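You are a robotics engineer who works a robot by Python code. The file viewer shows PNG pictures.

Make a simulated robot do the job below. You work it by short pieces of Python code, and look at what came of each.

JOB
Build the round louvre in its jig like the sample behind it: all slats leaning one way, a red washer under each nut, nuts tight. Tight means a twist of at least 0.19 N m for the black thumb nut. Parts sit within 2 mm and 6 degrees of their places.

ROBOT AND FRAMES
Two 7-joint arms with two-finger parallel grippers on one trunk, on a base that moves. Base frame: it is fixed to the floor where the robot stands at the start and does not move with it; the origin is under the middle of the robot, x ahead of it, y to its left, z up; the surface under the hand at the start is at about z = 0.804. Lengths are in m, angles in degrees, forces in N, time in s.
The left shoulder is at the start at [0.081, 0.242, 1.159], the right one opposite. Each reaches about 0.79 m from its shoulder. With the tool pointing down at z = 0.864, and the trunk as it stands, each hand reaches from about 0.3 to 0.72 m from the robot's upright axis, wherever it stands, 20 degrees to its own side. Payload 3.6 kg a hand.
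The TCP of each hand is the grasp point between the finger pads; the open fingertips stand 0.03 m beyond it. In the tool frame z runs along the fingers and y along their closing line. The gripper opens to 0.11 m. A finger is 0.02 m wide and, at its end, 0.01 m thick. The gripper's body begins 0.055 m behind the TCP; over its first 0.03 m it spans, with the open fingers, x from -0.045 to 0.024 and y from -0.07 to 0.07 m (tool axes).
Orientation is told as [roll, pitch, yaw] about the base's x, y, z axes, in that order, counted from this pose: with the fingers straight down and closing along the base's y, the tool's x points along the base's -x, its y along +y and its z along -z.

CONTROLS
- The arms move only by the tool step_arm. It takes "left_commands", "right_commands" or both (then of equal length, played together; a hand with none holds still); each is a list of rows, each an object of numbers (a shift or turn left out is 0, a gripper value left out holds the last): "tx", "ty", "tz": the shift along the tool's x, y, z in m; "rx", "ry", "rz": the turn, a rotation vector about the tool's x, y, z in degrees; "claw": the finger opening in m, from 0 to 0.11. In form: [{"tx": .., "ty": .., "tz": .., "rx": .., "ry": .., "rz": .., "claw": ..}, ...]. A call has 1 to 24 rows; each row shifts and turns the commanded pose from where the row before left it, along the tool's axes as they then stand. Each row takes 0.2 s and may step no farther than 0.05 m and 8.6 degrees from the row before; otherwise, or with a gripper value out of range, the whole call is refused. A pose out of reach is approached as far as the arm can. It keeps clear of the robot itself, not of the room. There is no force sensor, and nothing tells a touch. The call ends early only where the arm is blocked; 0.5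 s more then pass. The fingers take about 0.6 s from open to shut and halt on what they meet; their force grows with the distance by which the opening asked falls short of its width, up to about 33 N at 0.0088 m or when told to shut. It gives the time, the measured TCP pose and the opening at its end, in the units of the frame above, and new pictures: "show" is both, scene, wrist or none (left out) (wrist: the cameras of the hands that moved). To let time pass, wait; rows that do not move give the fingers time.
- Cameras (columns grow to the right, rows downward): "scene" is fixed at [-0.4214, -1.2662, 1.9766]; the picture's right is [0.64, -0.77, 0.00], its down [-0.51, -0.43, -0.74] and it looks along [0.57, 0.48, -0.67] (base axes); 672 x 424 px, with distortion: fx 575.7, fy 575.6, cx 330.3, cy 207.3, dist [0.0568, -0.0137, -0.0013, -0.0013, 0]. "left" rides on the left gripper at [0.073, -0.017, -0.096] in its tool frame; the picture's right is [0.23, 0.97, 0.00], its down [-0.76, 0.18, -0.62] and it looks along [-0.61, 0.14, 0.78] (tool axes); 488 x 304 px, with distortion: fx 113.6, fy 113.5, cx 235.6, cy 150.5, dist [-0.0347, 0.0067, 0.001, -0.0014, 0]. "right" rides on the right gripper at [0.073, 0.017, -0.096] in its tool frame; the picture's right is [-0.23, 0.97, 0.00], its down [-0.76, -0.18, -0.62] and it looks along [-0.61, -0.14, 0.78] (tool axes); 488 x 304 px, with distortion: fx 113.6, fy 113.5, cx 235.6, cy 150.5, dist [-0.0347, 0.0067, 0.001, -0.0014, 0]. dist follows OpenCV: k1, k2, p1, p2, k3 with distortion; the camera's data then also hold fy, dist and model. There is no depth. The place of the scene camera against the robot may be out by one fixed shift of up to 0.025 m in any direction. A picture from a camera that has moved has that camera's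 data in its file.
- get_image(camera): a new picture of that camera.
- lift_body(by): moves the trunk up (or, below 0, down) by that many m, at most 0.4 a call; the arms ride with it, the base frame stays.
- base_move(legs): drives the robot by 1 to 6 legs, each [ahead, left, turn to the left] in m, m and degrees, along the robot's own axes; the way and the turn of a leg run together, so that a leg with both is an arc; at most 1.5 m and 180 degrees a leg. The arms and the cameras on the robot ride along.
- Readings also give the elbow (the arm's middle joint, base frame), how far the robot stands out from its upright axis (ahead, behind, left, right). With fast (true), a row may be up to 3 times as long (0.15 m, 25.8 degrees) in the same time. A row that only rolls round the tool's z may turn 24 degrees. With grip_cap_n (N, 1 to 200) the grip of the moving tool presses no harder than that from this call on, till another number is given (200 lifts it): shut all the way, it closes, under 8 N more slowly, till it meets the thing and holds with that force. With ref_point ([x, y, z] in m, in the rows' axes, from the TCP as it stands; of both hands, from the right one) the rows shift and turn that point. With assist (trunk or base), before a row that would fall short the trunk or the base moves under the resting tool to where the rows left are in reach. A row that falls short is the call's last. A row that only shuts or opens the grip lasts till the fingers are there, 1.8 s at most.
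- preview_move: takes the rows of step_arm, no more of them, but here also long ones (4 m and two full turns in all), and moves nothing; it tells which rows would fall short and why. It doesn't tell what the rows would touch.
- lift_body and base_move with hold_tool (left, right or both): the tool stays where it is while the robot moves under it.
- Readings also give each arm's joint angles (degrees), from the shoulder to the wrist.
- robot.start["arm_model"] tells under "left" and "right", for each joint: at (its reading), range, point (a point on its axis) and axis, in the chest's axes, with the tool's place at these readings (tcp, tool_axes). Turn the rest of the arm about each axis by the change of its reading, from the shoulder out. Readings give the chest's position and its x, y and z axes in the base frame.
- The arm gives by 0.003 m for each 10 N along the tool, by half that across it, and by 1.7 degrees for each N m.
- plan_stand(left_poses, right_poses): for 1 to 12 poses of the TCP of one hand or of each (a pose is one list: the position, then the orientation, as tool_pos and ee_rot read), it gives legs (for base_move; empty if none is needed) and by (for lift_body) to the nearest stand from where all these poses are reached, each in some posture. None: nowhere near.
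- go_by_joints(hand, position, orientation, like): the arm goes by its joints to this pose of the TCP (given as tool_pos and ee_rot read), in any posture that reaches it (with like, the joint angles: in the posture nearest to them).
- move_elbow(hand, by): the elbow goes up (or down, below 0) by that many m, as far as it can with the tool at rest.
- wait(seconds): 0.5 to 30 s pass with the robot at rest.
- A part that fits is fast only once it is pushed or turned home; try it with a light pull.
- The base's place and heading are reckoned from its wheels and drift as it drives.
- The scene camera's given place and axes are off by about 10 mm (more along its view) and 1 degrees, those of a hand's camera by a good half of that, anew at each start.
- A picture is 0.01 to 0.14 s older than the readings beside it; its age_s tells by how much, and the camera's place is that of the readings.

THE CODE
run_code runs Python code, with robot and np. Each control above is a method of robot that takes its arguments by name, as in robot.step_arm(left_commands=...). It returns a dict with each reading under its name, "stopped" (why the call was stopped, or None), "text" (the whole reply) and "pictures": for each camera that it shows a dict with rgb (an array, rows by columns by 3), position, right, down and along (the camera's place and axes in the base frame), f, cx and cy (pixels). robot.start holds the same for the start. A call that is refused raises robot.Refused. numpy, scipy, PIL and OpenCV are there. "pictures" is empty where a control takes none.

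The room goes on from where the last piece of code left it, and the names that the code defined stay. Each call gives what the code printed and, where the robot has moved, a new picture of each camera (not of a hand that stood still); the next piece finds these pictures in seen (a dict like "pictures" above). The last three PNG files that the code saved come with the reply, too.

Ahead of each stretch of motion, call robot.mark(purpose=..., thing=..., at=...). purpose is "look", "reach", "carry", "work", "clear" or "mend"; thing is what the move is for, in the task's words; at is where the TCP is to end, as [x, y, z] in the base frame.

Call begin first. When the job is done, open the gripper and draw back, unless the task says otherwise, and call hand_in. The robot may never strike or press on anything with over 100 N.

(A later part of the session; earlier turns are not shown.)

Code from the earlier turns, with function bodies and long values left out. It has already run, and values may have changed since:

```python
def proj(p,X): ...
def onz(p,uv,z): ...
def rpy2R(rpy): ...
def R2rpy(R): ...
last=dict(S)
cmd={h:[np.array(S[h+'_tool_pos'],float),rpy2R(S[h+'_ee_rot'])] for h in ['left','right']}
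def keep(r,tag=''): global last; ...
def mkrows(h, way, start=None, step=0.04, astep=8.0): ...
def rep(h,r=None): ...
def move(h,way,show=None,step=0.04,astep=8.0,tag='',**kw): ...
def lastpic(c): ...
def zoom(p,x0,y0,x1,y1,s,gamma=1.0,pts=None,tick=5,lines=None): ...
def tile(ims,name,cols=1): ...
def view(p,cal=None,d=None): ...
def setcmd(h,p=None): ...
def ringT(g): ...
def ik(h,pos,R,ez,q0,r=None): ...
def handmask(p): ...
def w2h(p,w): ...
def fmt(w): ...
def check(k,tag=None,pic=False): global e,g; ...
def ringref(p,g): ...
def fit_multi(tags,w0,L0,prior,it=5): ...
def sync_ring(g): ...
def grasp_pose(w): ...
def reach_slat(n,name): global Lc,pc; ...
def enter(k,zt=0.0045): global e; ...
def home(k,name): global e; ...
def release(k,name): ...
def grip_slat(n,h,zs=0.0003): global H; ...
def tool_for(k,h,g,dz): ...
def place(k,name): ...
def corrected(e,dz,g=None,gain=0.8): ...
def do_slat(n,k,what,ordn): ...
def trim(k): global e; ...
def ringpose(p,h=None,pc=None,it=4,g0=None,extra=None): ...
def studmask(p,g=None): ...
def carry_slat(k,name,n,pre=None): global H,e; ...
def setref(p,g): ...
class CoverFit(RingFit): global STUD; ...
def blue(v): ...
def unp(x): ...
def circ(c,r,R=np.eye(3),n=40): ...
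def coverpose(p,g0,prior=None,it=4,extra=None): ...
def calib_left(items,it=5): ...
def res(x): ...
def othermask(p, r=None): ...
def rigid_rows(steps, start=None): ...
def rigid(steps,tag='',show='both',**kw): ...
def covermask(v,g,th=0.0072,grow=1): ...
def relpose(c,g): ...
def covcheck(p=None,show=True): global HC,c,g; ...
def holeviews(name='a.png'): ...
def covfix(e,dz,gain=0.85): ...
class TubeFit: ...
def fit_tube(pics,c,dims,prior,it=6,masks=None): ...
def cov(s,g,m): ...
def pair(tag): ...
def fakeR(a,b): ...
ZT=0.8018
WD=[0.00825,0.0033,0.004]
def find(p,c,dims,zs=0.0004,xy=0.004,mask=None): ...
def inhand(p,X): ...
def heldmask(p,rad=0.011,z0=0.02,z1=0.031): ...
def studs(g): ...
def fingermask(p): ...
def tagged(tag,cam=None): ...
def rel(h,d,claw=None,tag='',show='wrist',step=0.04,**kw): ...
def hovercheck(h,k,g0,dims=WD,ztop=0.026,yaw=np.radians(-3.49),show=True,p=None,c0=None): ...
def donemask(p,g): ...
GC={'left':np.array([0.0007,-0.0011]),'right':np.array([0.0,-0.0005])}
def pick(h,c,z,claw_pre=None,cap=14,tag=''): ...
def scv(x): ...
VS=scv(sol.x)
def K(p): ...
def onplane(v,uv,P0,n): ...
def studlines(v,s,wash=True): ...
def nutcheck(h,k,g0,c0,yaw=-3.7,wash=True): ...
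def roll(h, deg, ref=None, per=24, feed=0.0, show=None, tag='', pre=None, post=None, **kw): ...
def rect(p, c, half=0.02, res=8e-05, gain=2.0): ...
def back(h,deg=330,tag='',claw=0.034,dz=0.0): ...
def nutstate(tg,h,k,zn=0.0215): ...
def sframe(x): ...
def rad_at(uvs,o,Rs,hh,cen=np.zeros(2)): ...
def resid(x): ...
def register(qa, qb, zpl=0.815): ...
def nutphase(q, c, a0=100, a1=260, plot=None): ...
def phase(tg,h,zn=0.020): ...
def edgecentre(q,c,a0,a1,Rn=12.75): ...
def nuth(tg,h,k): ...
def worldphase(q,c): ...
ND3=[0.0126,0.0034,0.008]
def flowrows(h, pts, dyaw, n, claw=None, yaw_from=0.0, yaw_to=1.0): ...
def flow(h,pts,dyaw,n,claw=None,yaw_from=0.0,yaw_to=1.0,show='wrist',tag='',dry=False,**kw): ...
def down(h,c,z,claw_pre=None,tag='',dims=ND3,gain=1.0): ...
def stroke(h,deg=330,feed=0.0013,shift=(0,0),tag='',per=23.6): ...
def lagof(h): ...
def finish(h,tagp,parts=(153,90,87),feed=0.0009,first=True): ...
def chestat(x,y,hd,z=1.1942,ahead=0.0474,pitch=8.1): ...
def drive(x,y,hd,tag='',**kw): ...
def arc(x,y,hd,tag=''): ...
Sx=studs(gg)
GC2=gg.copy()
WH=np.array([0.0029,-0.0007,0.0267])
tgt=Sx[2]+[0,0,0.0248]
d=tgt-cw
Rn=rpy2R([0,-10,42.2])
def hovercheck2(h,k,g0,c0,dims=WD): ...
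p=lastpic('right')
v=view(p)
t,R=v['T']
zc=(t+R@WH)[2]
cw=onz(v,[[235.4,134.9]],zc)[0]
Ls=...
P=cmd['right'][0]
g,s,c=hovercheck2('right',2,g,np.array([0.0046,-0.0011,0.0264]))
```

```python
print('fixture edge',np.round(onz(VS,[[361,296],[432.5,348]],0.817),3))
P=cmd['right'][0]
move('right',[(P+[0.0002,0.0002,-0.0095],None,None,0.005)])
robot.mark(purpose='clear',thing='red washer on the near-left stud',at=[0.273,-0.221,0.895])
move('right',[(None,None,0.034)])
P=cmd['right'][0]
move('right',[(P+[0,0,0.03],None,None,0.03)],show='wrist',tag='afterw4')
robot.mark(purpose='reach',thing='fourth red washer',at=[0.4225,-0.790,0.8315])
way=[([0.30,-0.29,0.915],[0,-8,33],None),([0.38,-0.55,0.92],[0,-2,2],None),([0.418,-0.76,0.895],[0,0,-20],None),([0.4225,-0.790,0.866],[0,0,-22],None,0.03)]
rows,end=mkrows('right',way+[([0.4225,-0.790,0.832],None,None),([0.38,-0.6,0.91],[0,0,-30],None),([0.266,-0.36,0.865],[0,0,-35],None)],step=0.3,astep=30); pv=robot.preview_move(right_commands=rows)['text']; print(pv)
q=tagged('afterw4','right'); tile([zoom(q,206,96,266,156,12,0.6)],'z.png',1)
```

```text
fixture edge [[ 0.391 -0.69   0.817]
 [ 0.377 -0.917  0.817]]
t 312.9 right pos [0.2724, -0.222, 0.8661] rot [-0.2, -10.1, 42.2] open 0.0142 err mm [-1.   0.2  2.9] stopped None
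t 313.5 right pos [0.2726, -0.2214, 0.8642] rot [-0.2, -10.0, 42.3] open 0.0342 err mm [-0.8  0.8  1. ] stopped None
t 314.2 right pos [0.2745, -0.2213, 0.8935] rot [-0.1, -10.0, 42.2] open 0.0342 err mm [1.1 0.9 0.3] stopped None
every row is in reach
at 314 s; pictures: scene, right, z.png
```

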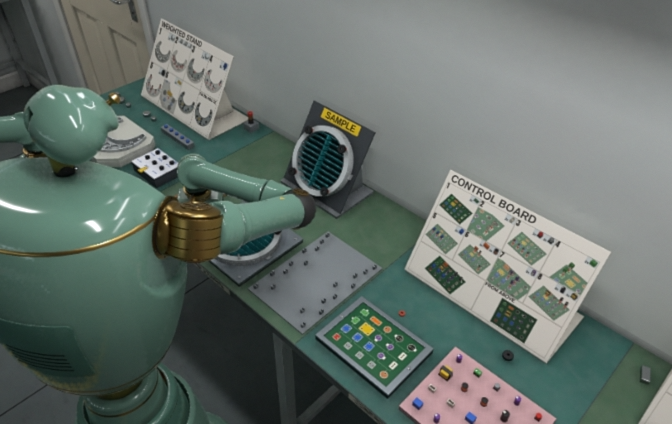

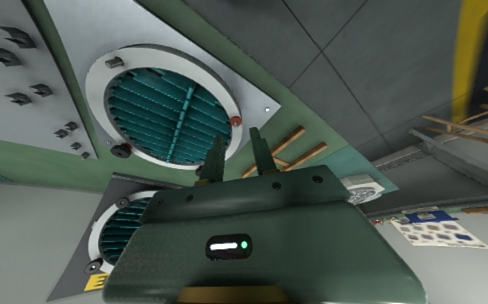

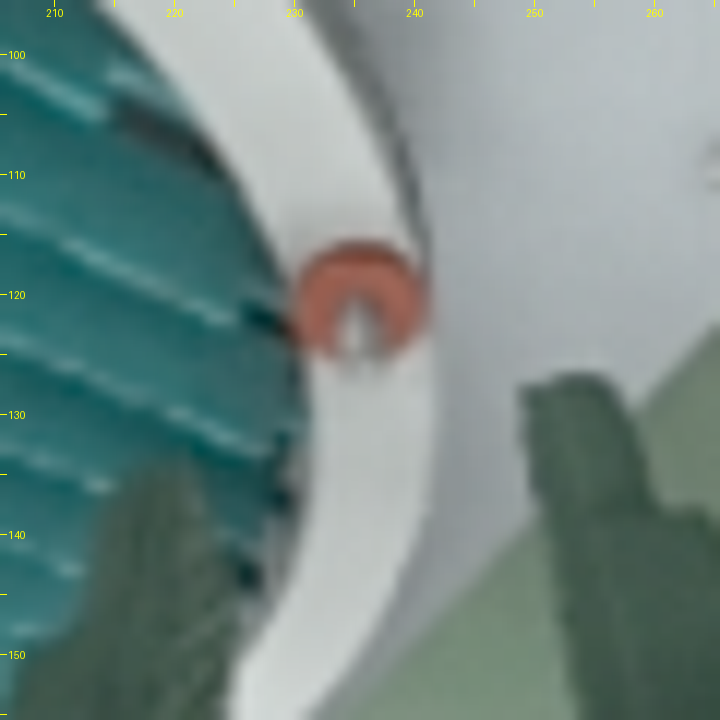

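```python
move('right',way,show='wrist',tag='hovw3',step=0.048)
p=lastpic('right'); v=view(p)
c,sd,rms,F=find(p,np.array([0.4225,-0.790,ZT+0.004]),WD,xy=0.008); print(np.round(c,4),np.round(sd*1000,2),rms,np.round(inhand(p,c)*1000,1)); print(last['right_joint angles'],last['right_elbow'])
tile([zoom(p,196,86,276,166,9,0.6,lines=[proj(v,circ(c,0.00825))])],'z.png',1)
```

```text
t 317.7 right pos [0.4215, -0.7888, 0.8662] rot [-0.2, -0.1, -21.8] open 0.0342 err mm [-1.   1.2  0.2] stopped None
[ 0.4203 -0.7901  0.8056] [0.18 0.13 0.39] 2.983376724187107 [ 1.1 -1.2 60.5]
[56.1, 99.2, -83.7, 85.1, 118.7, -65.7, 50.7] [0.1817, -0.8062, 1.2156]
at 318 s; pictures: scene, right, z.png
```

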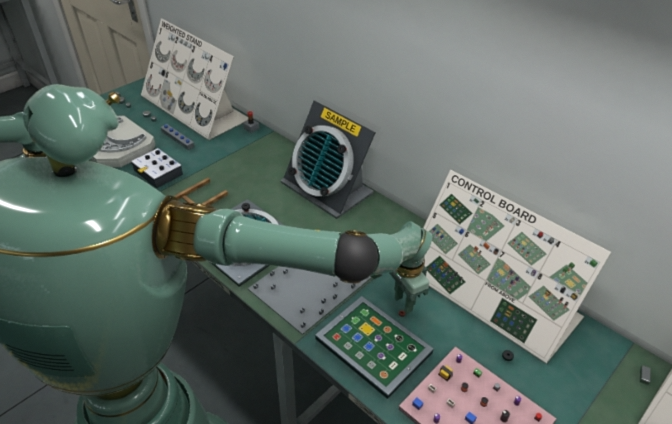

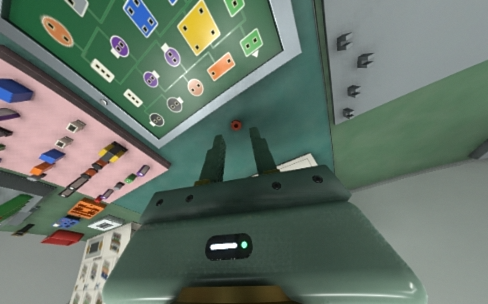

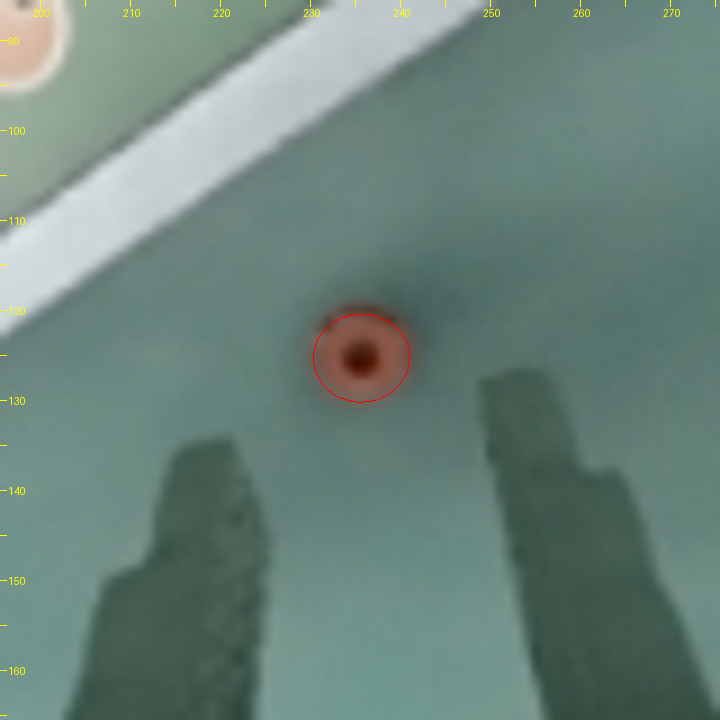

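```python
GC['right']=np.array([0.0003,-0.0009])
pick('right',c,0.8314,0.03,cap=14,tag='gripw3')
p=lastpic('right'); v=view(p); t,R=v['T']
c2,sd2,rms2,F2=find(p,t+R@[0,0,0.026],WD,zs=0.0004,xy=0.002); WH=inhand(p,c2); print(np.round(WH*1000,2),rms2)
GC2=np.array([0.3395,-0.2948,0.8322,np.radians(-3.65),0,0]); Sx=studs(GC2)
if 0.012<last['right_opening']<0.018:
    robot.mark(purpose='carry',thing='fourth red washer to the near-right stud',at=[0.266,-0.360,0.863])
    Rn=rpy2R([0,0,-35]); Pt=Sx[3]+[0,0,0.025]-Rn@WH; P=cmd['right'][0]
    way=[(P+[0,0,0.022],None,None),([0.41,-0.75,0.89],[0,0,-24],None),([0.34,-0.53,0.905],[0,0,-31],None),(Pt+[0.008,-0.022,0.014],[0,0,-35],None),(Pt,[0,0,-35],None,0.015)]
    move('right',way,show='wrist',tag='hovw3s',step=0.048)
    DONE={0,1,2}
    g,s,c=hovercheck2('right',3,GC2,WH); print(last['right_joint angles'])
```

```text
t 318.5 right pos [0.421, -0.7885, 0.8304] rot [-0.2, 0.0, -21.8] open 0.0303 err mm [-0.6  1.6 -1. ] stopped None
t 319.9 right pos [0.4211, -0.7882, 0.8303] rot [-0.2, 0.3, -21.8] open 0.0153 err mm [-0.5  1.9 -1.1] stopped None
[-1.31 -0.55 26.12] 1.9140718497173006
t 323.2 right pos [0.2648, -0.357, 0.8831] rot [-0.1, 0.1, -35.2] open 0.0153 err mm [-0.4  1.3 -0.2] stopped None
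cover [ 338.01 -295.84  832.54][-3.65 -0.15  0.05] rms 4.6 stud [ 0.2644 -0.3606  0.8323]
part [ 0.2646 -0.3577  0.8566] in hand [-0.41 -0.52 26.21] rms 4.4
stud - part mm [-0.15 -2.93] top over cover mm 24.3
[93.0, 50.7, -111.7, 131.2, 95.8, -87.1, 172.5]
at 323 s; pictures: scene, right, z.png
```

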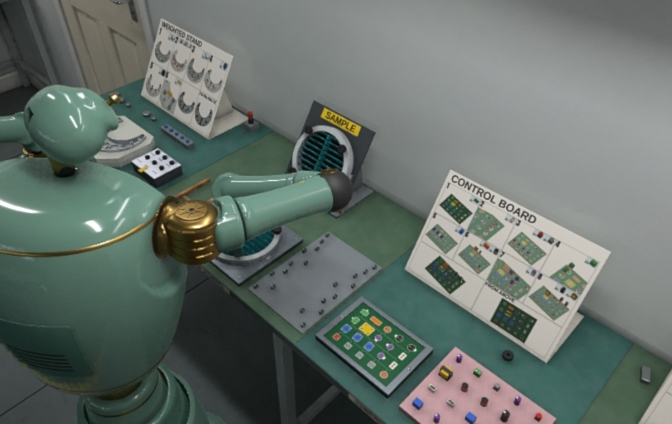

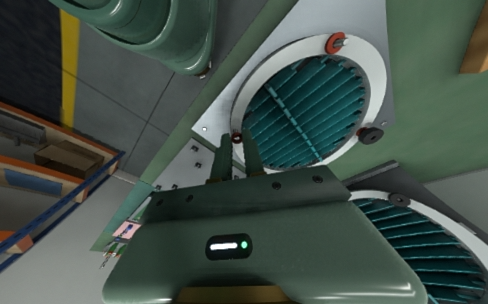

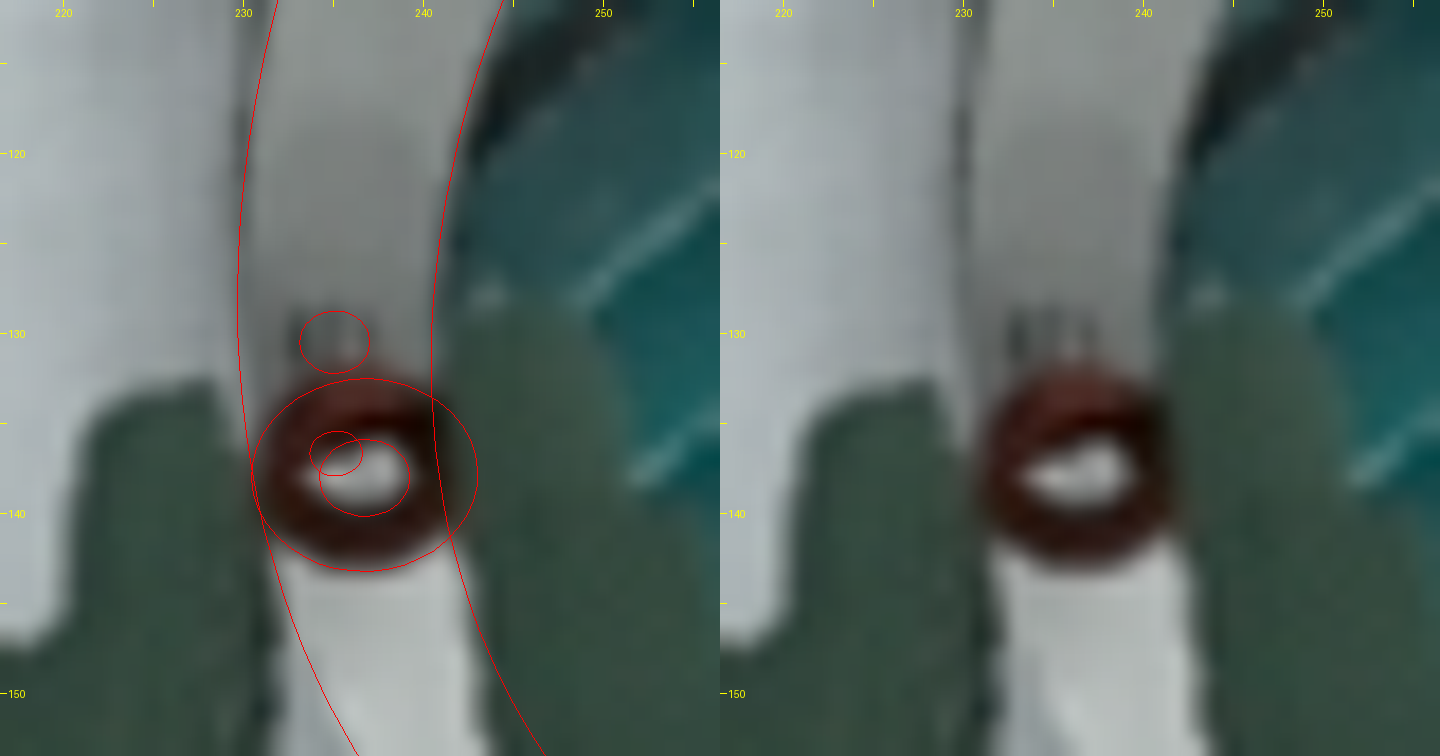

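```python
P=cmd['right'][0]
move('right',[(P+[0.0,-0.0025,-0.0015],[0,0,-23],None)],show='wrist',tag='hovw3b')
g,s,c=hovercheck2('right',3,GC2,np.array([-0.0004,-0.0009,0.0262])); print(last['right_joint angles'])
```

```text
t 323.9 right pos [0.2646, -0.3595, 0.8819] rot [-0.1, 0.1, -22.8] open 0.0153 err mm [-0.6  1.3  0.1] stopped None
cover [ 337.47 -295.08  832.92][-3.65 -0.1   0.09] rms 4.5 stud [ 0.2639 -0.3598  0.8327]
part [ 0.2647 -0.3605  0.8557] in hand [-0.21 -1.18 26.24] rms 4.7
stud - part mm [-0.78  0.69] top over cover mm 23.0
[92.4, 51.4, -111.2, 131.2, 95.8, -87.4, 159.7]
at 324 s; pictures: scene, right, z.png
```

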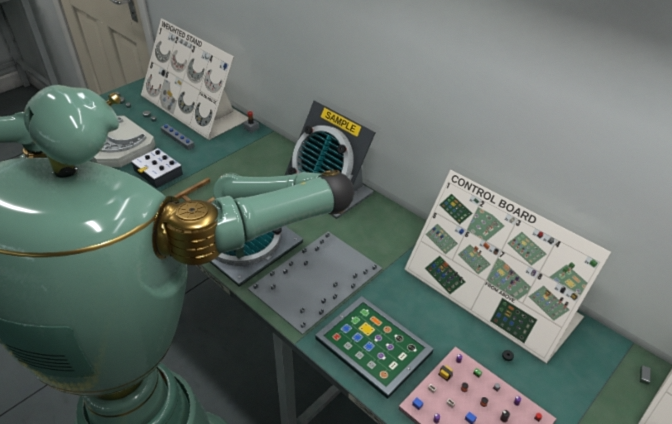

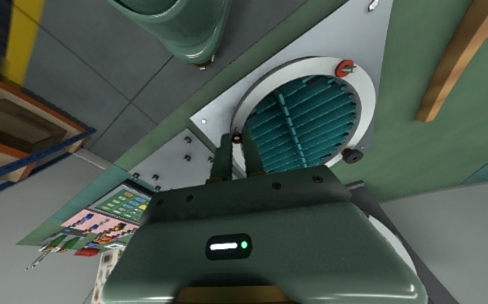

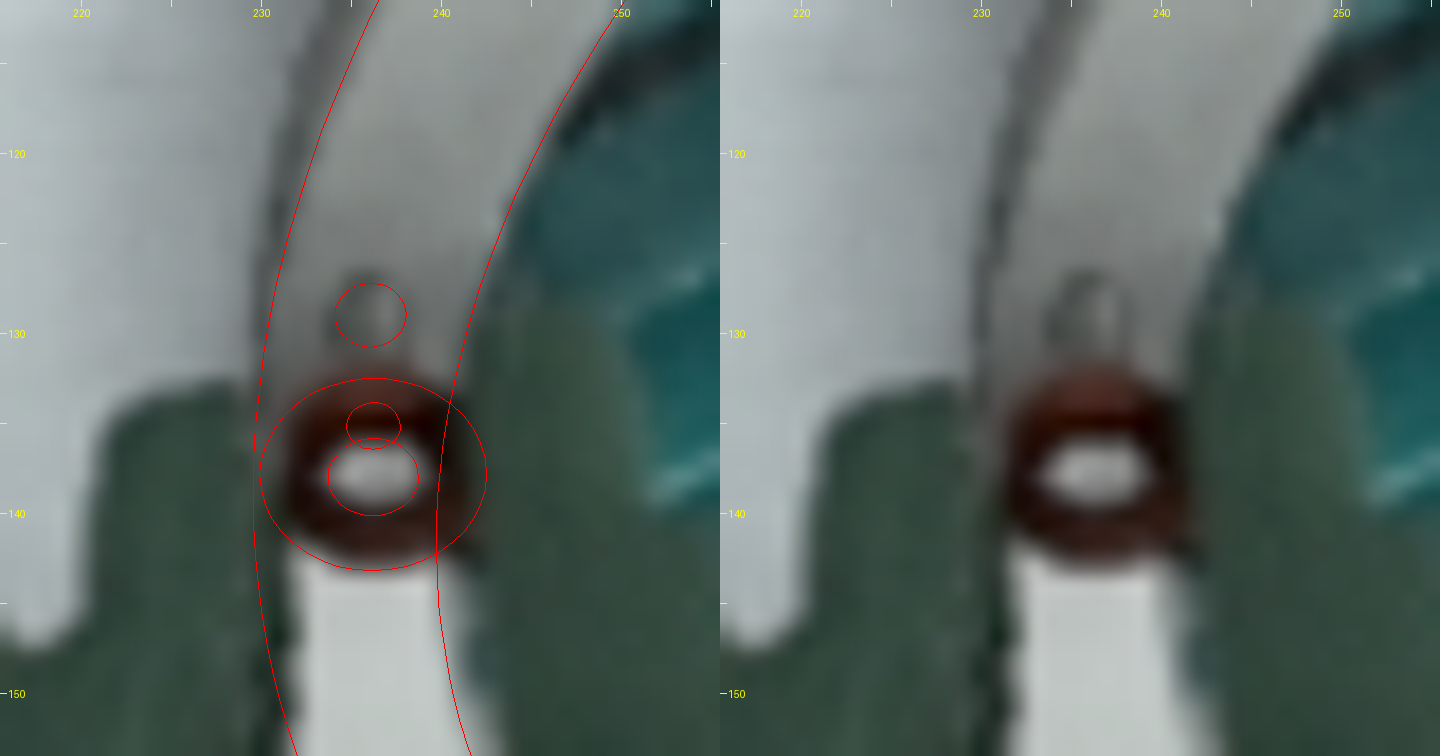

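```python
P=cmd['right'][0]
move('right',[(P+[-0.0005,0.0004,-0.001],None,None),(P+[-0.0005,0.0004,-0.009],None,None,0.003),(P+[-0.0005,0.0004,-0.018],None,None,0.006)],show='wrist',tag='onw3')
g,s,c=hovercheck2('right',3,GC2,np.array([-0.0004,-0.0009,0.0262]))
```

```text
t 325.5 right pos [0.2649, -0.3586, 0.8644] rot [-0.1, 0.1, -22.9] open 0.0153 err mm [0.2 1.8 0.6] stopped None
cover [ 338.17 -294.55  832.66][-3.65 -0.17  0.08] rms 4.7 stud [ 0.2646 -0.3593  0.8323]
part [ 0.2658 -0.3595  0.8378] in hand [-1.28 -0.4  26.18] rms 4.5
stud - part mm [-1.17  0.19] top over cover mm 5.4
at 325 s; pictures: scene, right, z.png
```

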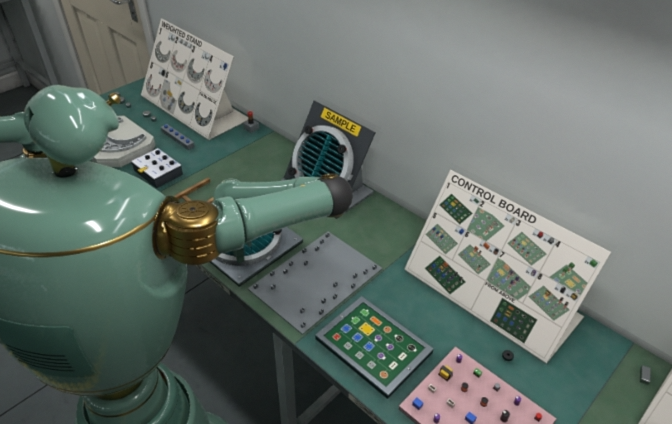

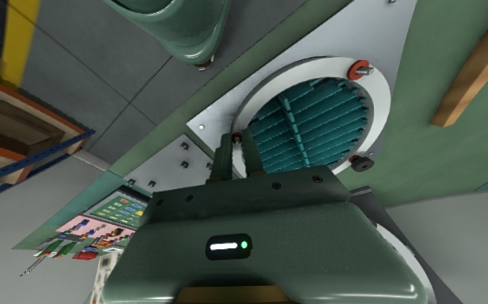

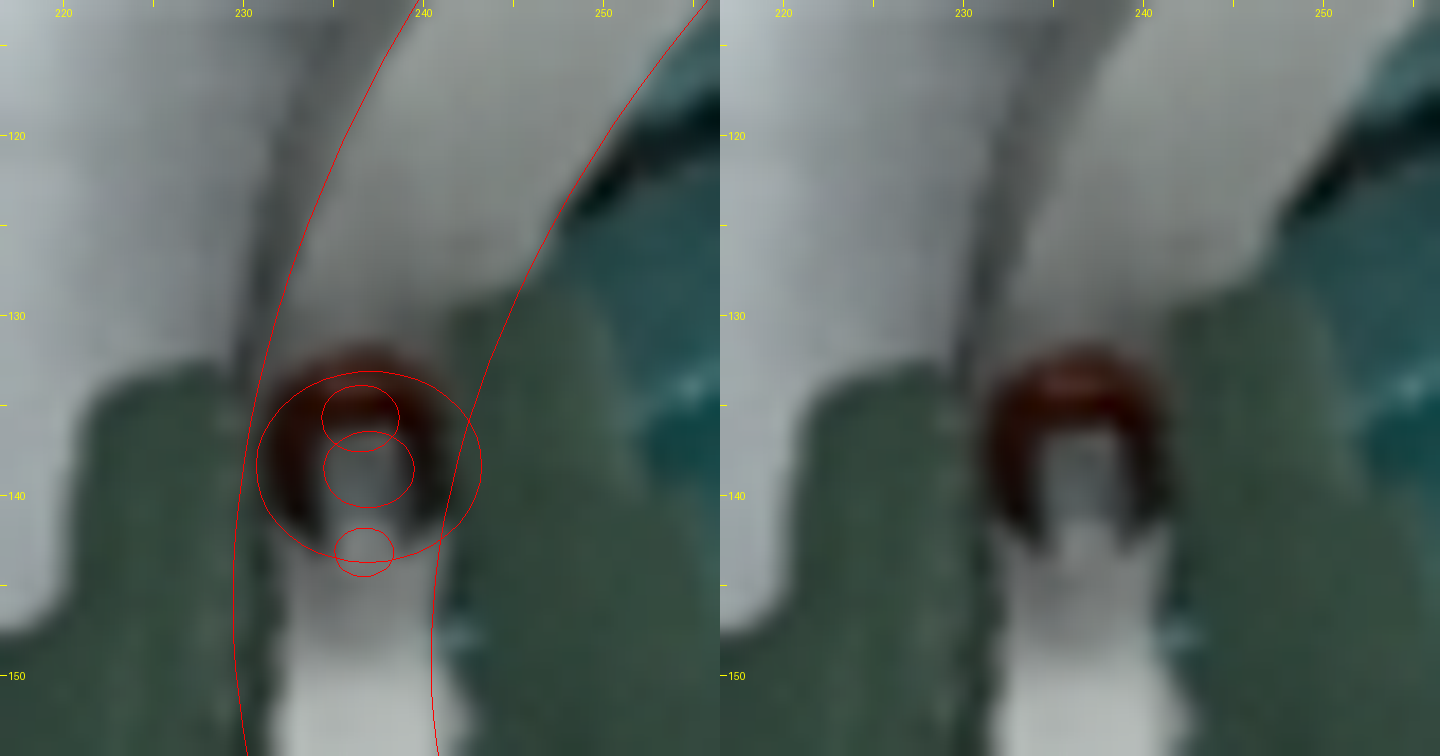

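```python
robot.mark(purpose='clear',thing='red washer on the near-right stud',at=[0.265,-0.359,0.895])
move('right',[(cmd['right'][0]+[0,0,-0.0008],None,0.034)])
move('right',[(None,None,0.034)])
NH=np.array([-0.0015,-0.0011,0.0185])
for yw in (50,60,70,80):
    for ez in (1.12,1.17):
        qq,cost,el=ik('left',np.array([0.2745,-0.2215,0.88]),rpy2R([0,0,yw]),ez,np.array([95,40,-105,90,110,-85,150.])); print(yw,np.round(qq),round(cost,2),np.round(el,3))
print(last['left_joint angles'],last['left_elbow'],cmd['left'][0],R2rpy(cmd['left'][1]),last['left_tool_pos'],last['left_ee_rot'])
```

```text
t 326.0 right pos [0.2651, -0.3584, 0.8639] rot [-0.2, 0.3, -23.1] open 0.034 err mm [0.4 2.  0.9] stopped None
t 326.3 right pos [0.2652, -0.3584, 0.8639] rot [-0.2, 0.2, -22.9] open 0.034 err mm [0.5 2.  0.9] stopped None
50 [ 84.  -3. -98.  82. 107. -98. 138.] 0.0 [0.103 0.006 1.12 ]
50 [  95.   -5. -110.   82.  113.  -83.  134.] 0.0 [ 0.115 -0.002  1.17 ]
60 [ 84.  -3. -98.  82. 107. -98. 148.] 0.0 [0.103 0.006 1.12 ]
60 [  95.   -5. -110.   82.  113.  -83.  144.] 0.0 [ 0.115 -0.002  1.17 ]
70 [ 84.  -3. -98.  82. 107. -98. 158.] 0.0 [0.103 0.006 1.12 ]
70 [  95.   -5. -110.   82.  113.  -83.  154.] 0.0 [ 0.115 -0.002  1.17 ]
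80 [ 84.  -3. -98.  82. 107. -98. 168.] 0.0 [0.103 0.006 1.12 ]
80 [  95.   -5. -110.   82.  113.  -83.  164.] 0.0 [ 0.115 -0.002  1.17 ]
[101.7, 74.4, -101.7, 131.6, 116.5, -100.2, 77.8] [-0.2211, 0.2149, 1.1944] [0.0406 0.098  0.9708] [-0.1  0.  17.6] [0.0416, 0.099, 0.9702] [-0.2, 0.1, 17.6]
at 326 s; pictures: scene, right
```

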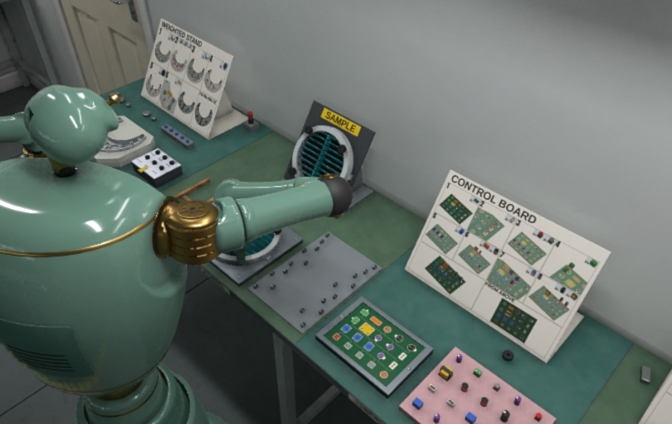

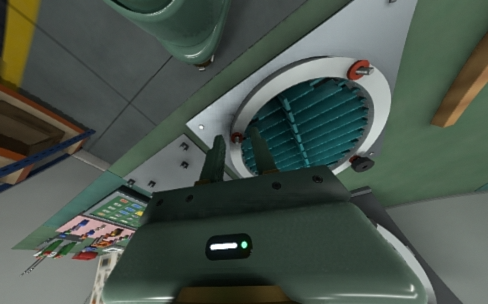

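```python
Rn=rpy2R([0,0,72]); NL=np.array([0.2745,-0.2215,0.8333]); Pt=NL+[0,0,0.035]-Rn@NH; print(Pt)
cmd['left'][1]=rpy2R([0,0,17.6]); cmd['left'][1]=rpy2R(last['left_ee_rot'])
Pr=cmd['right'][0]
rl,el_=flowrows('left',[[0.16,-0.02,0.955],[0.255,-0.19,0.915],Pt+[0,0,0.008],Pt],72-17.6,18)
rr2,er_=flowrows('right',[Pr+[0,0,0.033],[0.33,-0.50,0.925],[0.41,-0.70,0.935],[0.44,-0.79,0.93]],80,18,claw=0.044,yaw_from=0.15)
print(max(np.linalg.norm([w['tx'],w['ty'],w['tz']]) for w in rl),max(np.linalg.norm([w['tx'],w['ty'],w['tz']]) for w in rr2),R2rpy(el_[1]),R2rpy(er_[1]))
ex=[dict(rz=82.5)]*4
print(robot.preview_move(left_commands=rl+ex,right_commands=rr2+[dict(tx=0.0)]*4)['text'])
```

```text
[ 0.27299031 -0.22258667  0.8868    ]
0.030328301665094648 0.037947482702608316 [-3.51144085e-02  2.20832388e-01  7.20001069e+01] [ 0.  0. 57.]
every row is in reach
at 326 s; pictures: scene
```

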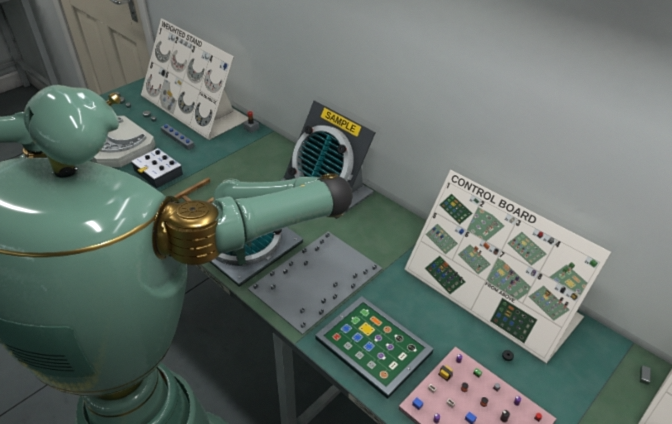

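```python
robot.mark(purpose='carry',thing='black thumb nut to the near-left stud',at=[0.273,-0.2226,0.879])
r=robot.step_arm(left_commands=rl,right_commands=rr2,show='wrist'); keep(r,'hovn4s'); cmd['left']=el_; cmd['right']=er_; rep('left',r); rep('right',r)
print(last['left_joint angles'],last['right_joint angles'],last["left joints allow a turn about the tool's z of"])
DONE={0,1,2,3}
GCOV=np.array([0.3385,-0.295,0.8333,np.radians(-3.65),0,0])
g,s,c=hovercheck2('left',2,GCOV,NH,dims=ND3)
```

```text
t 330.4 left pos [0.2751, -0.2233, 0.8868] rot [0.3, 0.2, 72.2] open 0.0247 err mm [ 2.1 -0.7  0. ] stopped None
t 330.4 right pos [0.4391, -0.7886, 0.9305] rot [0.2, 0.1, 57.2] open 0.0442 err mm [-0.9  1.4  0.5] stopped None
[95.3, -4.6, -108.7, 83.4, 114.1, -84.7, 157.1] [101.9, 102.2, -106.4, 85.6, 117.8, -92.7, -18.0] [340.0, -40.0]
cover [ 340.34 -295.2   833.91][-3.65 -0.03  0.14] rms 3.4 stud [ 0.2756 -0.2216  0.834 ]
part [ 0.2765 -0.2214  0.8675] in hand [-2.03 -1.07 18.66] rms 3.2
stud - part mm [-0.89 -0.21] top over cover mm 33.4
at 330 s; pictures: scene, right, left, z.png
```

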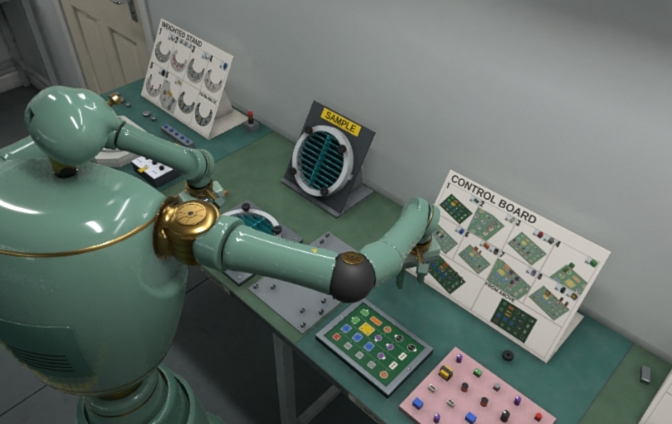

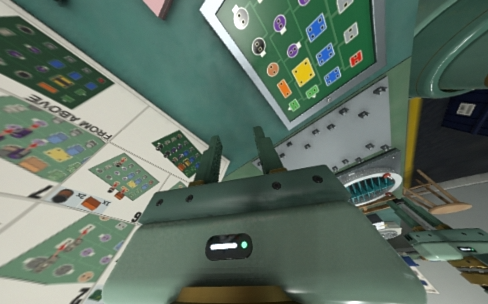

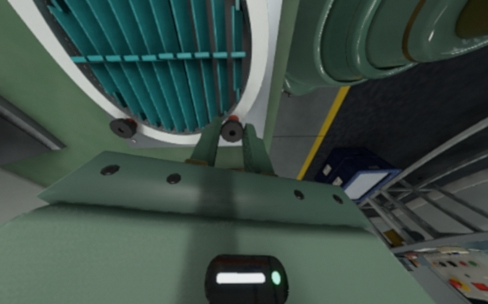

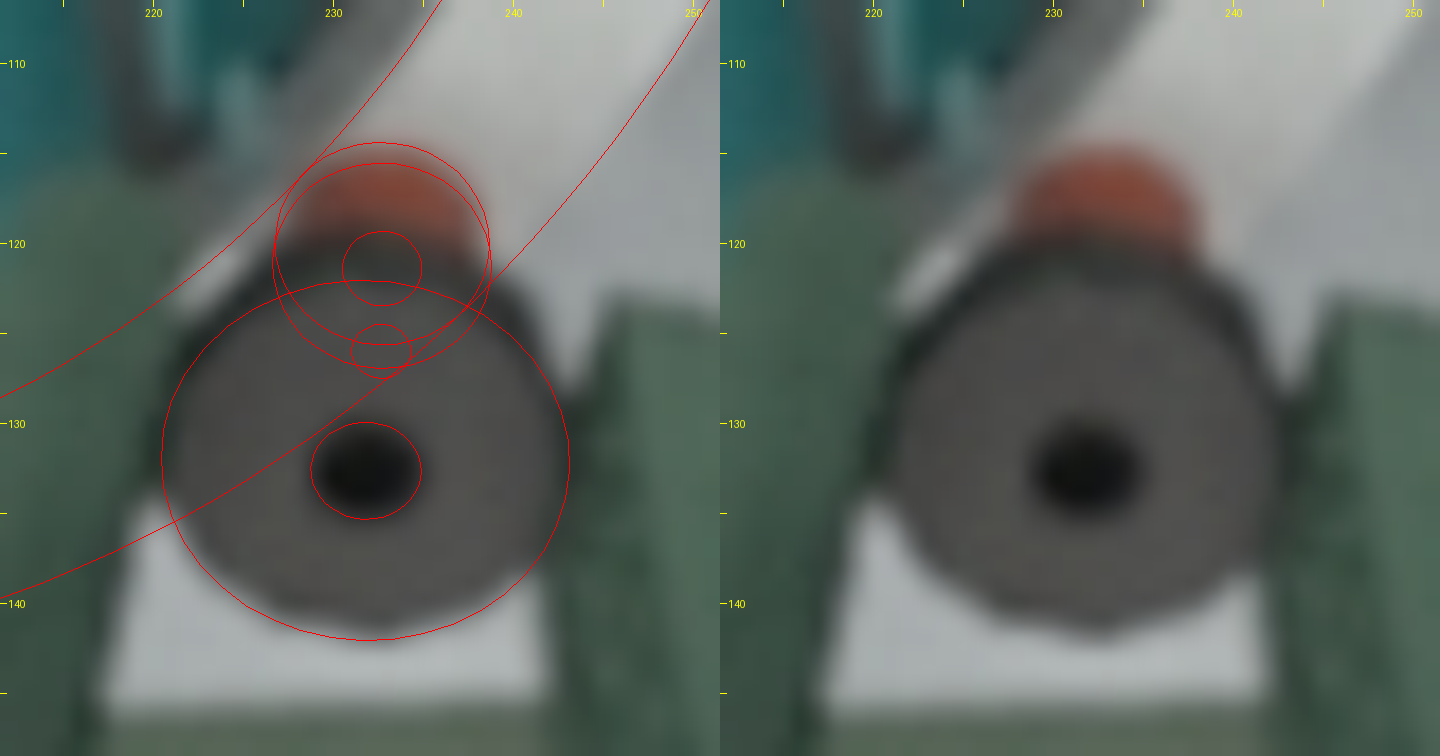

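```python
P=cmd['left'][0]
move('left',[(P+[-0.0007,-0.0001,-0.002],[0,0,76],None),(P+[-0.0007,-0.0001,-0.0085],None,None,0.003)],show='wrist',tag='seatn4')
g,s,c=hovercheck2('left',2,GCOV,np.array([-0.002,-0.0011,0.0186]),dims=ND3); print(last['left_joint angles'])
```

```text
t 331.3 left pos [0.2738, -0.2224, 0.8811] rot [-0.2, -0.1, 75.9] open 0.0247 err mm [1.5 0.3 2.8] stopped None
cover [ 338.84 -294.94  833.87][-3.65 -0.13  0.09] rms 3.7 stud [ 0.2741 -0.2214  0.8338]
part [ 0.2754 -0.2211  0.8609] in hand [-1.97 -1.11 18.58] rms 3.6
stud - part mm [-1.31 -0.3 ] top over cover mm 27.1
[95.0, -5.0, -109.7, 83.0, 113.1, -83.5, 160.8]
at 331 s; pictures: scene, left, z.png
```

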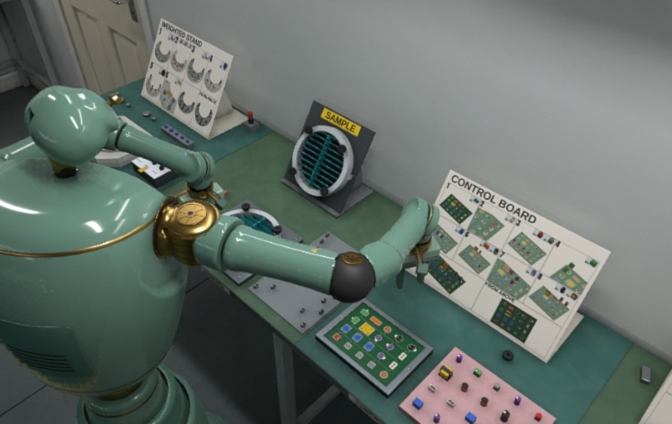

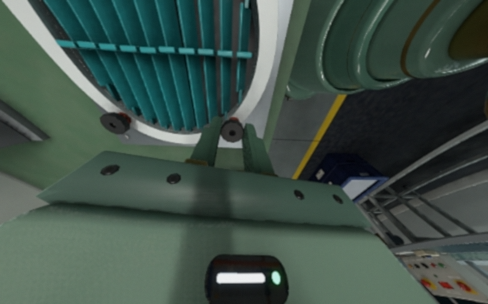

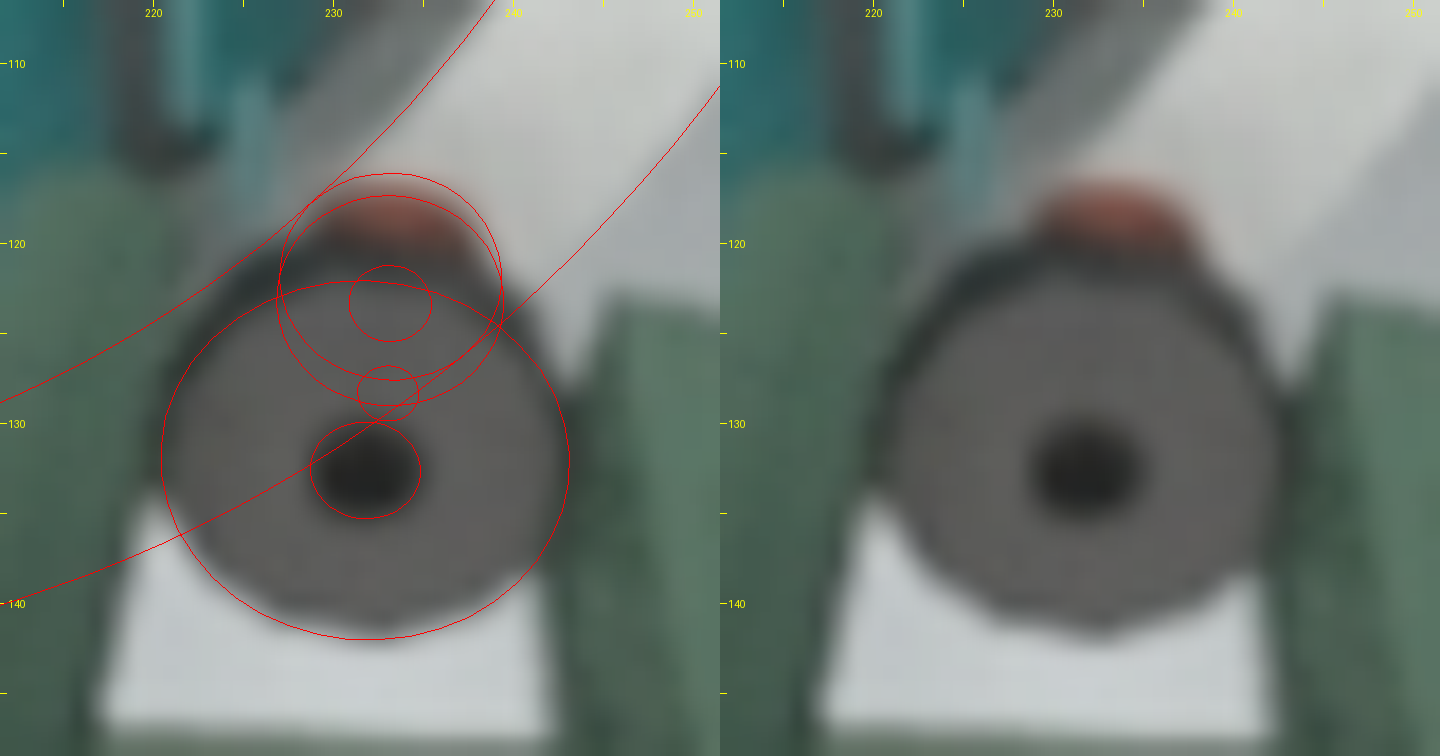

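```python
robot.mark(purpose='work',thing='screw the black thumb nut onto the near-left stud',at=[0.274,-0.2215,0.870])
d=cmd['left'][1].T@np.array([-0.0008,-0.0001,0])
roll('left',328,ref=[-0.0012,0,0],per=19.5,feed=0.002,pre=[dict(tx=float(d[0]),ty=float(d[1]))],show='wrist',tag='n4s1')
g,s,c=hovercheck2('left',2,GCOV,np.array([-0.002,-0.0011,0.0186]),dims=ND3); print(last['left_joint angles'])
```

```text
t 335.4 left pos [0.2728, -0.2221, 0.876] rot [-0.1, 0.0, 108.2] open 0.0247 err mm [ 0.6  0.7 -0.3] stopped None
   j7 -159.0
cover [ 339.13 -294.24  833.46][-3.65 -0.01 -0.03] rms 3.6 stud [ 0.2744 -0.2207  0.8334]
part [ 0.2737 -0.22    0.8575] in hand [-1.62 -1.25 18.17] rms 3.6
stud - part mm [ 0.67 -0.69] top over cover mm 24.1
[70.8, -2.4, -82.3, 82.7, 100.5, -116.1, -159.0]
at 335 s; pictures: scene, left, z.png
```

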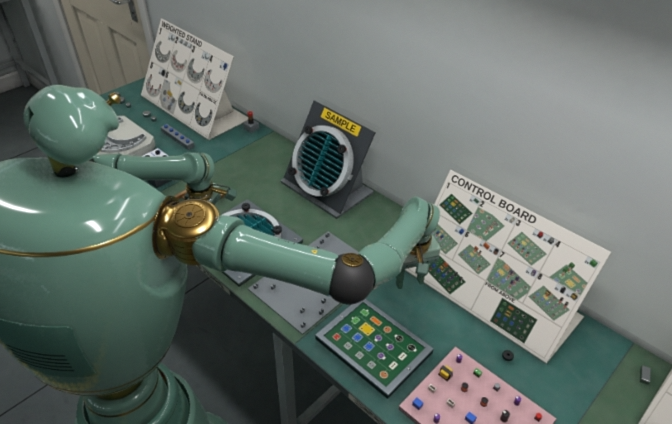

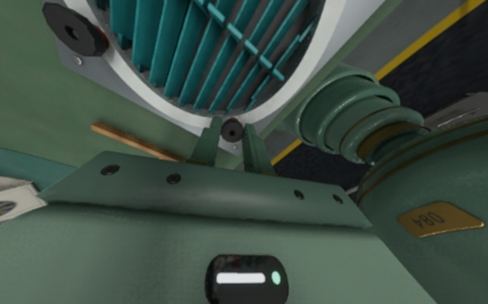

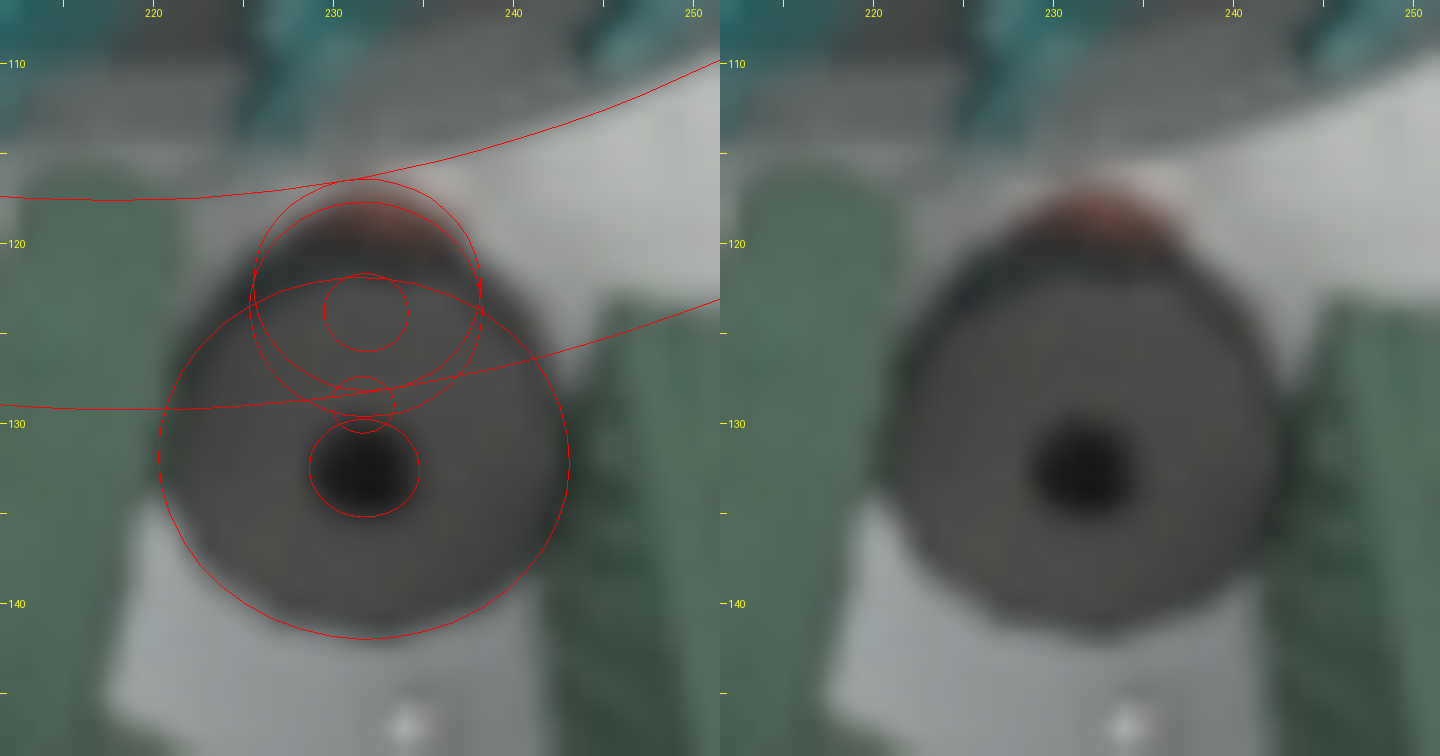

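```python
roll('left',-326,per=24,pre=[dict(claw=0.034),dict(tx=-0.001,claw=0.034)],show='wrist',tag='n4b1'); i1=nuth('n4b1','left',2); print(last['left_joint angles'],last['left_elbow'])
tile([i1],'z.png',1)
```

```text
t 339.2 left pos [0.2728, -0.2219, 0.876] rot [0.2, -0.3, 74.4] open 0.034 err mm [ 1.  -0.1 -0.3] stopped None
   j7 159.1
n4b1    yaw  74.3 lag 0.31 stud in hand [-0.3 -1.6 41.5] top over cover 23.0 top in hand 18.4 phase 7.8 (amp 0.09 res 0.11) open 0.0340
[93.1, -4.8, -109.0, 82.4, 112.0, -84.6, 159.1] [0.1096, -0.0009, 1.1611]
at 339 s; pictures: scene, left, z.png
```

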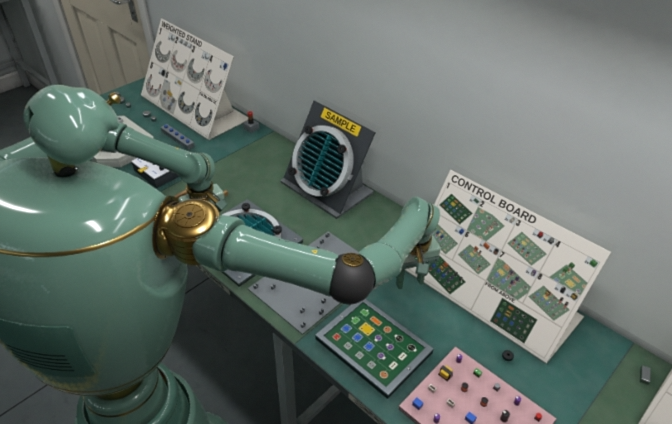

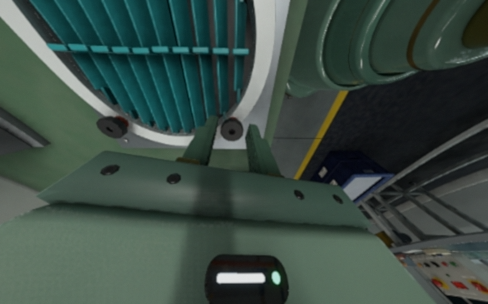

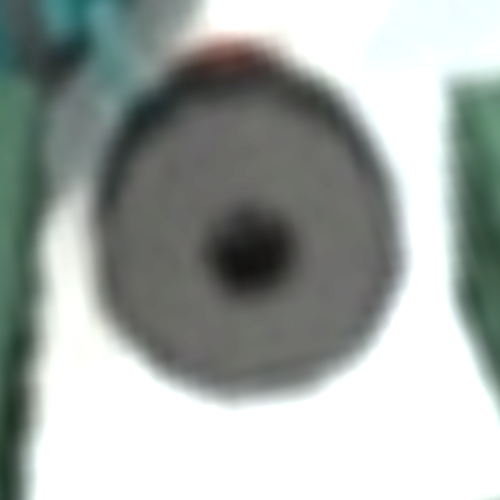

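```python
ims=[]
for i in (2,3,4,5):
    stroke('left',330,feed=0.001,shift=(0.0003,-0.0005) if i==2 else (0,0),tag='n4s%d'%i); lg=lagof('left'); ims.append(nuth('n4s%d'%i,'left',2))
    if lg>0.65 or last['stopped']: break
    back('left',330,tag='n4b%d'%i); nuth('n4b%d'%i,'left',2)
tile(ims,'z.png',2)
```

```text
t 343.1 left pos [0.2724, -0.222, 0.8752] rot [0.1, -0.2, 104.0] open 0.0245 err mm [ 0.2  0.2 -0.1] stopped None
   j7 -163.5
n4s2    yaw 104.0 lag -0.05 stud in hand [-0.1 -1.  40.4] top over cover 21.9 top in hand 18.5 phase 8.4 (amp 0.10 res 0.08) open 0.0245
t 347.4 left pos [0.2728, -0.2219, 0.8743] rot [0.3, 0.2, 74.0] open 0.0336 err mm [ 0.6  0.3 -1. ] stopped None
   j7 158.7
n4b2    yaw  73.9 lag -0.06 stud in hand [-0.4 -2.2 40.3] top over cover 22.2 top in hand 18.1 phase 7.9 (amp 0.16 res 0.09) open 0.0336
t 351.1 left pos [0.2742, -0.2225, 0.8719] rot [0.1, -0.1, 104.3] open 0.023 err mm [ 2.  -0.3 -2.4] stopped None
   j7 -163.5
n4s3    yaw 104.2 lag 0.17 stud in hand [-0.1 -1.1 38.9] top over cover 21.0 top in hand 17.9 phase 9.3 (amp 0.12 res 0.27) open 0.0230
t 354.7 left pos [0.2739, -0.2204, 0.8723] rot [0.0, 0.0, 74.4] open 0.0342 err mm [ 1.7  1.8 -2. ] stopped None
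   j7 159.1
n4b3    yaw  74.3 lag 0.35 stud in hand [ 0.4 -1.4 38.2] top over cover 21.7 top in hand 16.5 phase 8.2 (amp 0.13 res 0.13) open 0.0342
t 358.4 left pos [0.273, -0.2215, 0.8723] rot [0.0, -0.2, 104.0] open 0.0247 err mm [ 0.8  0.7 -1. ] stopped None
   j7 -163.7
n4s4    yaw 104.0 lag -0.02 stud in hand [ 0.3 -1.3 37.4] top over cover 20.1 top in hand 17.3 phase 8.4 (amp 0.17 res 0.08) open 0.0247
t 362.1 left pos [0.2729, -0.222, 0.8719] rot [0.4, 0.1, 74.4] open 0.0337 err mm [ 0.7  0.2 -1.4] stopped None
   j7 159.3
n4b4    yaw  74.3 lag 0.30 stud in hand [-0.1 -1.5 37.7] top over cover 20.4 top in hand 17.3 phase 7.7 (amp 0.13 res 0.11) open 0.0337
t 365.8 left pos [0.2724, -0.2207, 0.8704] rot [0.2, 0.0, 104.1] open 0.0244 err mm [ 0.2  1.5 -1.9] stopped None
   j7 -164.1
n4s5    yaw 104.0 lag 0.01 stud in hand [-0.4 -1.  36.1] top over cover 19.3 top in hand 16.8 phase 7.8 (amp 0.16 res 0.12) open 0.0244
t 369.5 left pos [0.2719, -0.2219, 0.8695] rot [0.3, -0.2, 74.4] open 0.0335 err mm [-0.3  0.3 -2.8] stopped None
   j7 159.5
n4b5    yaw  74.3 lag 0.29 stud in hand [-0.4 -0.4 35.3] top over cover 19.8 top in hand 15.6 phase 26.4 (amp 0.07 res 0.43) open 0.0335
at 370 s; pictures: scene, left, z.png
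```

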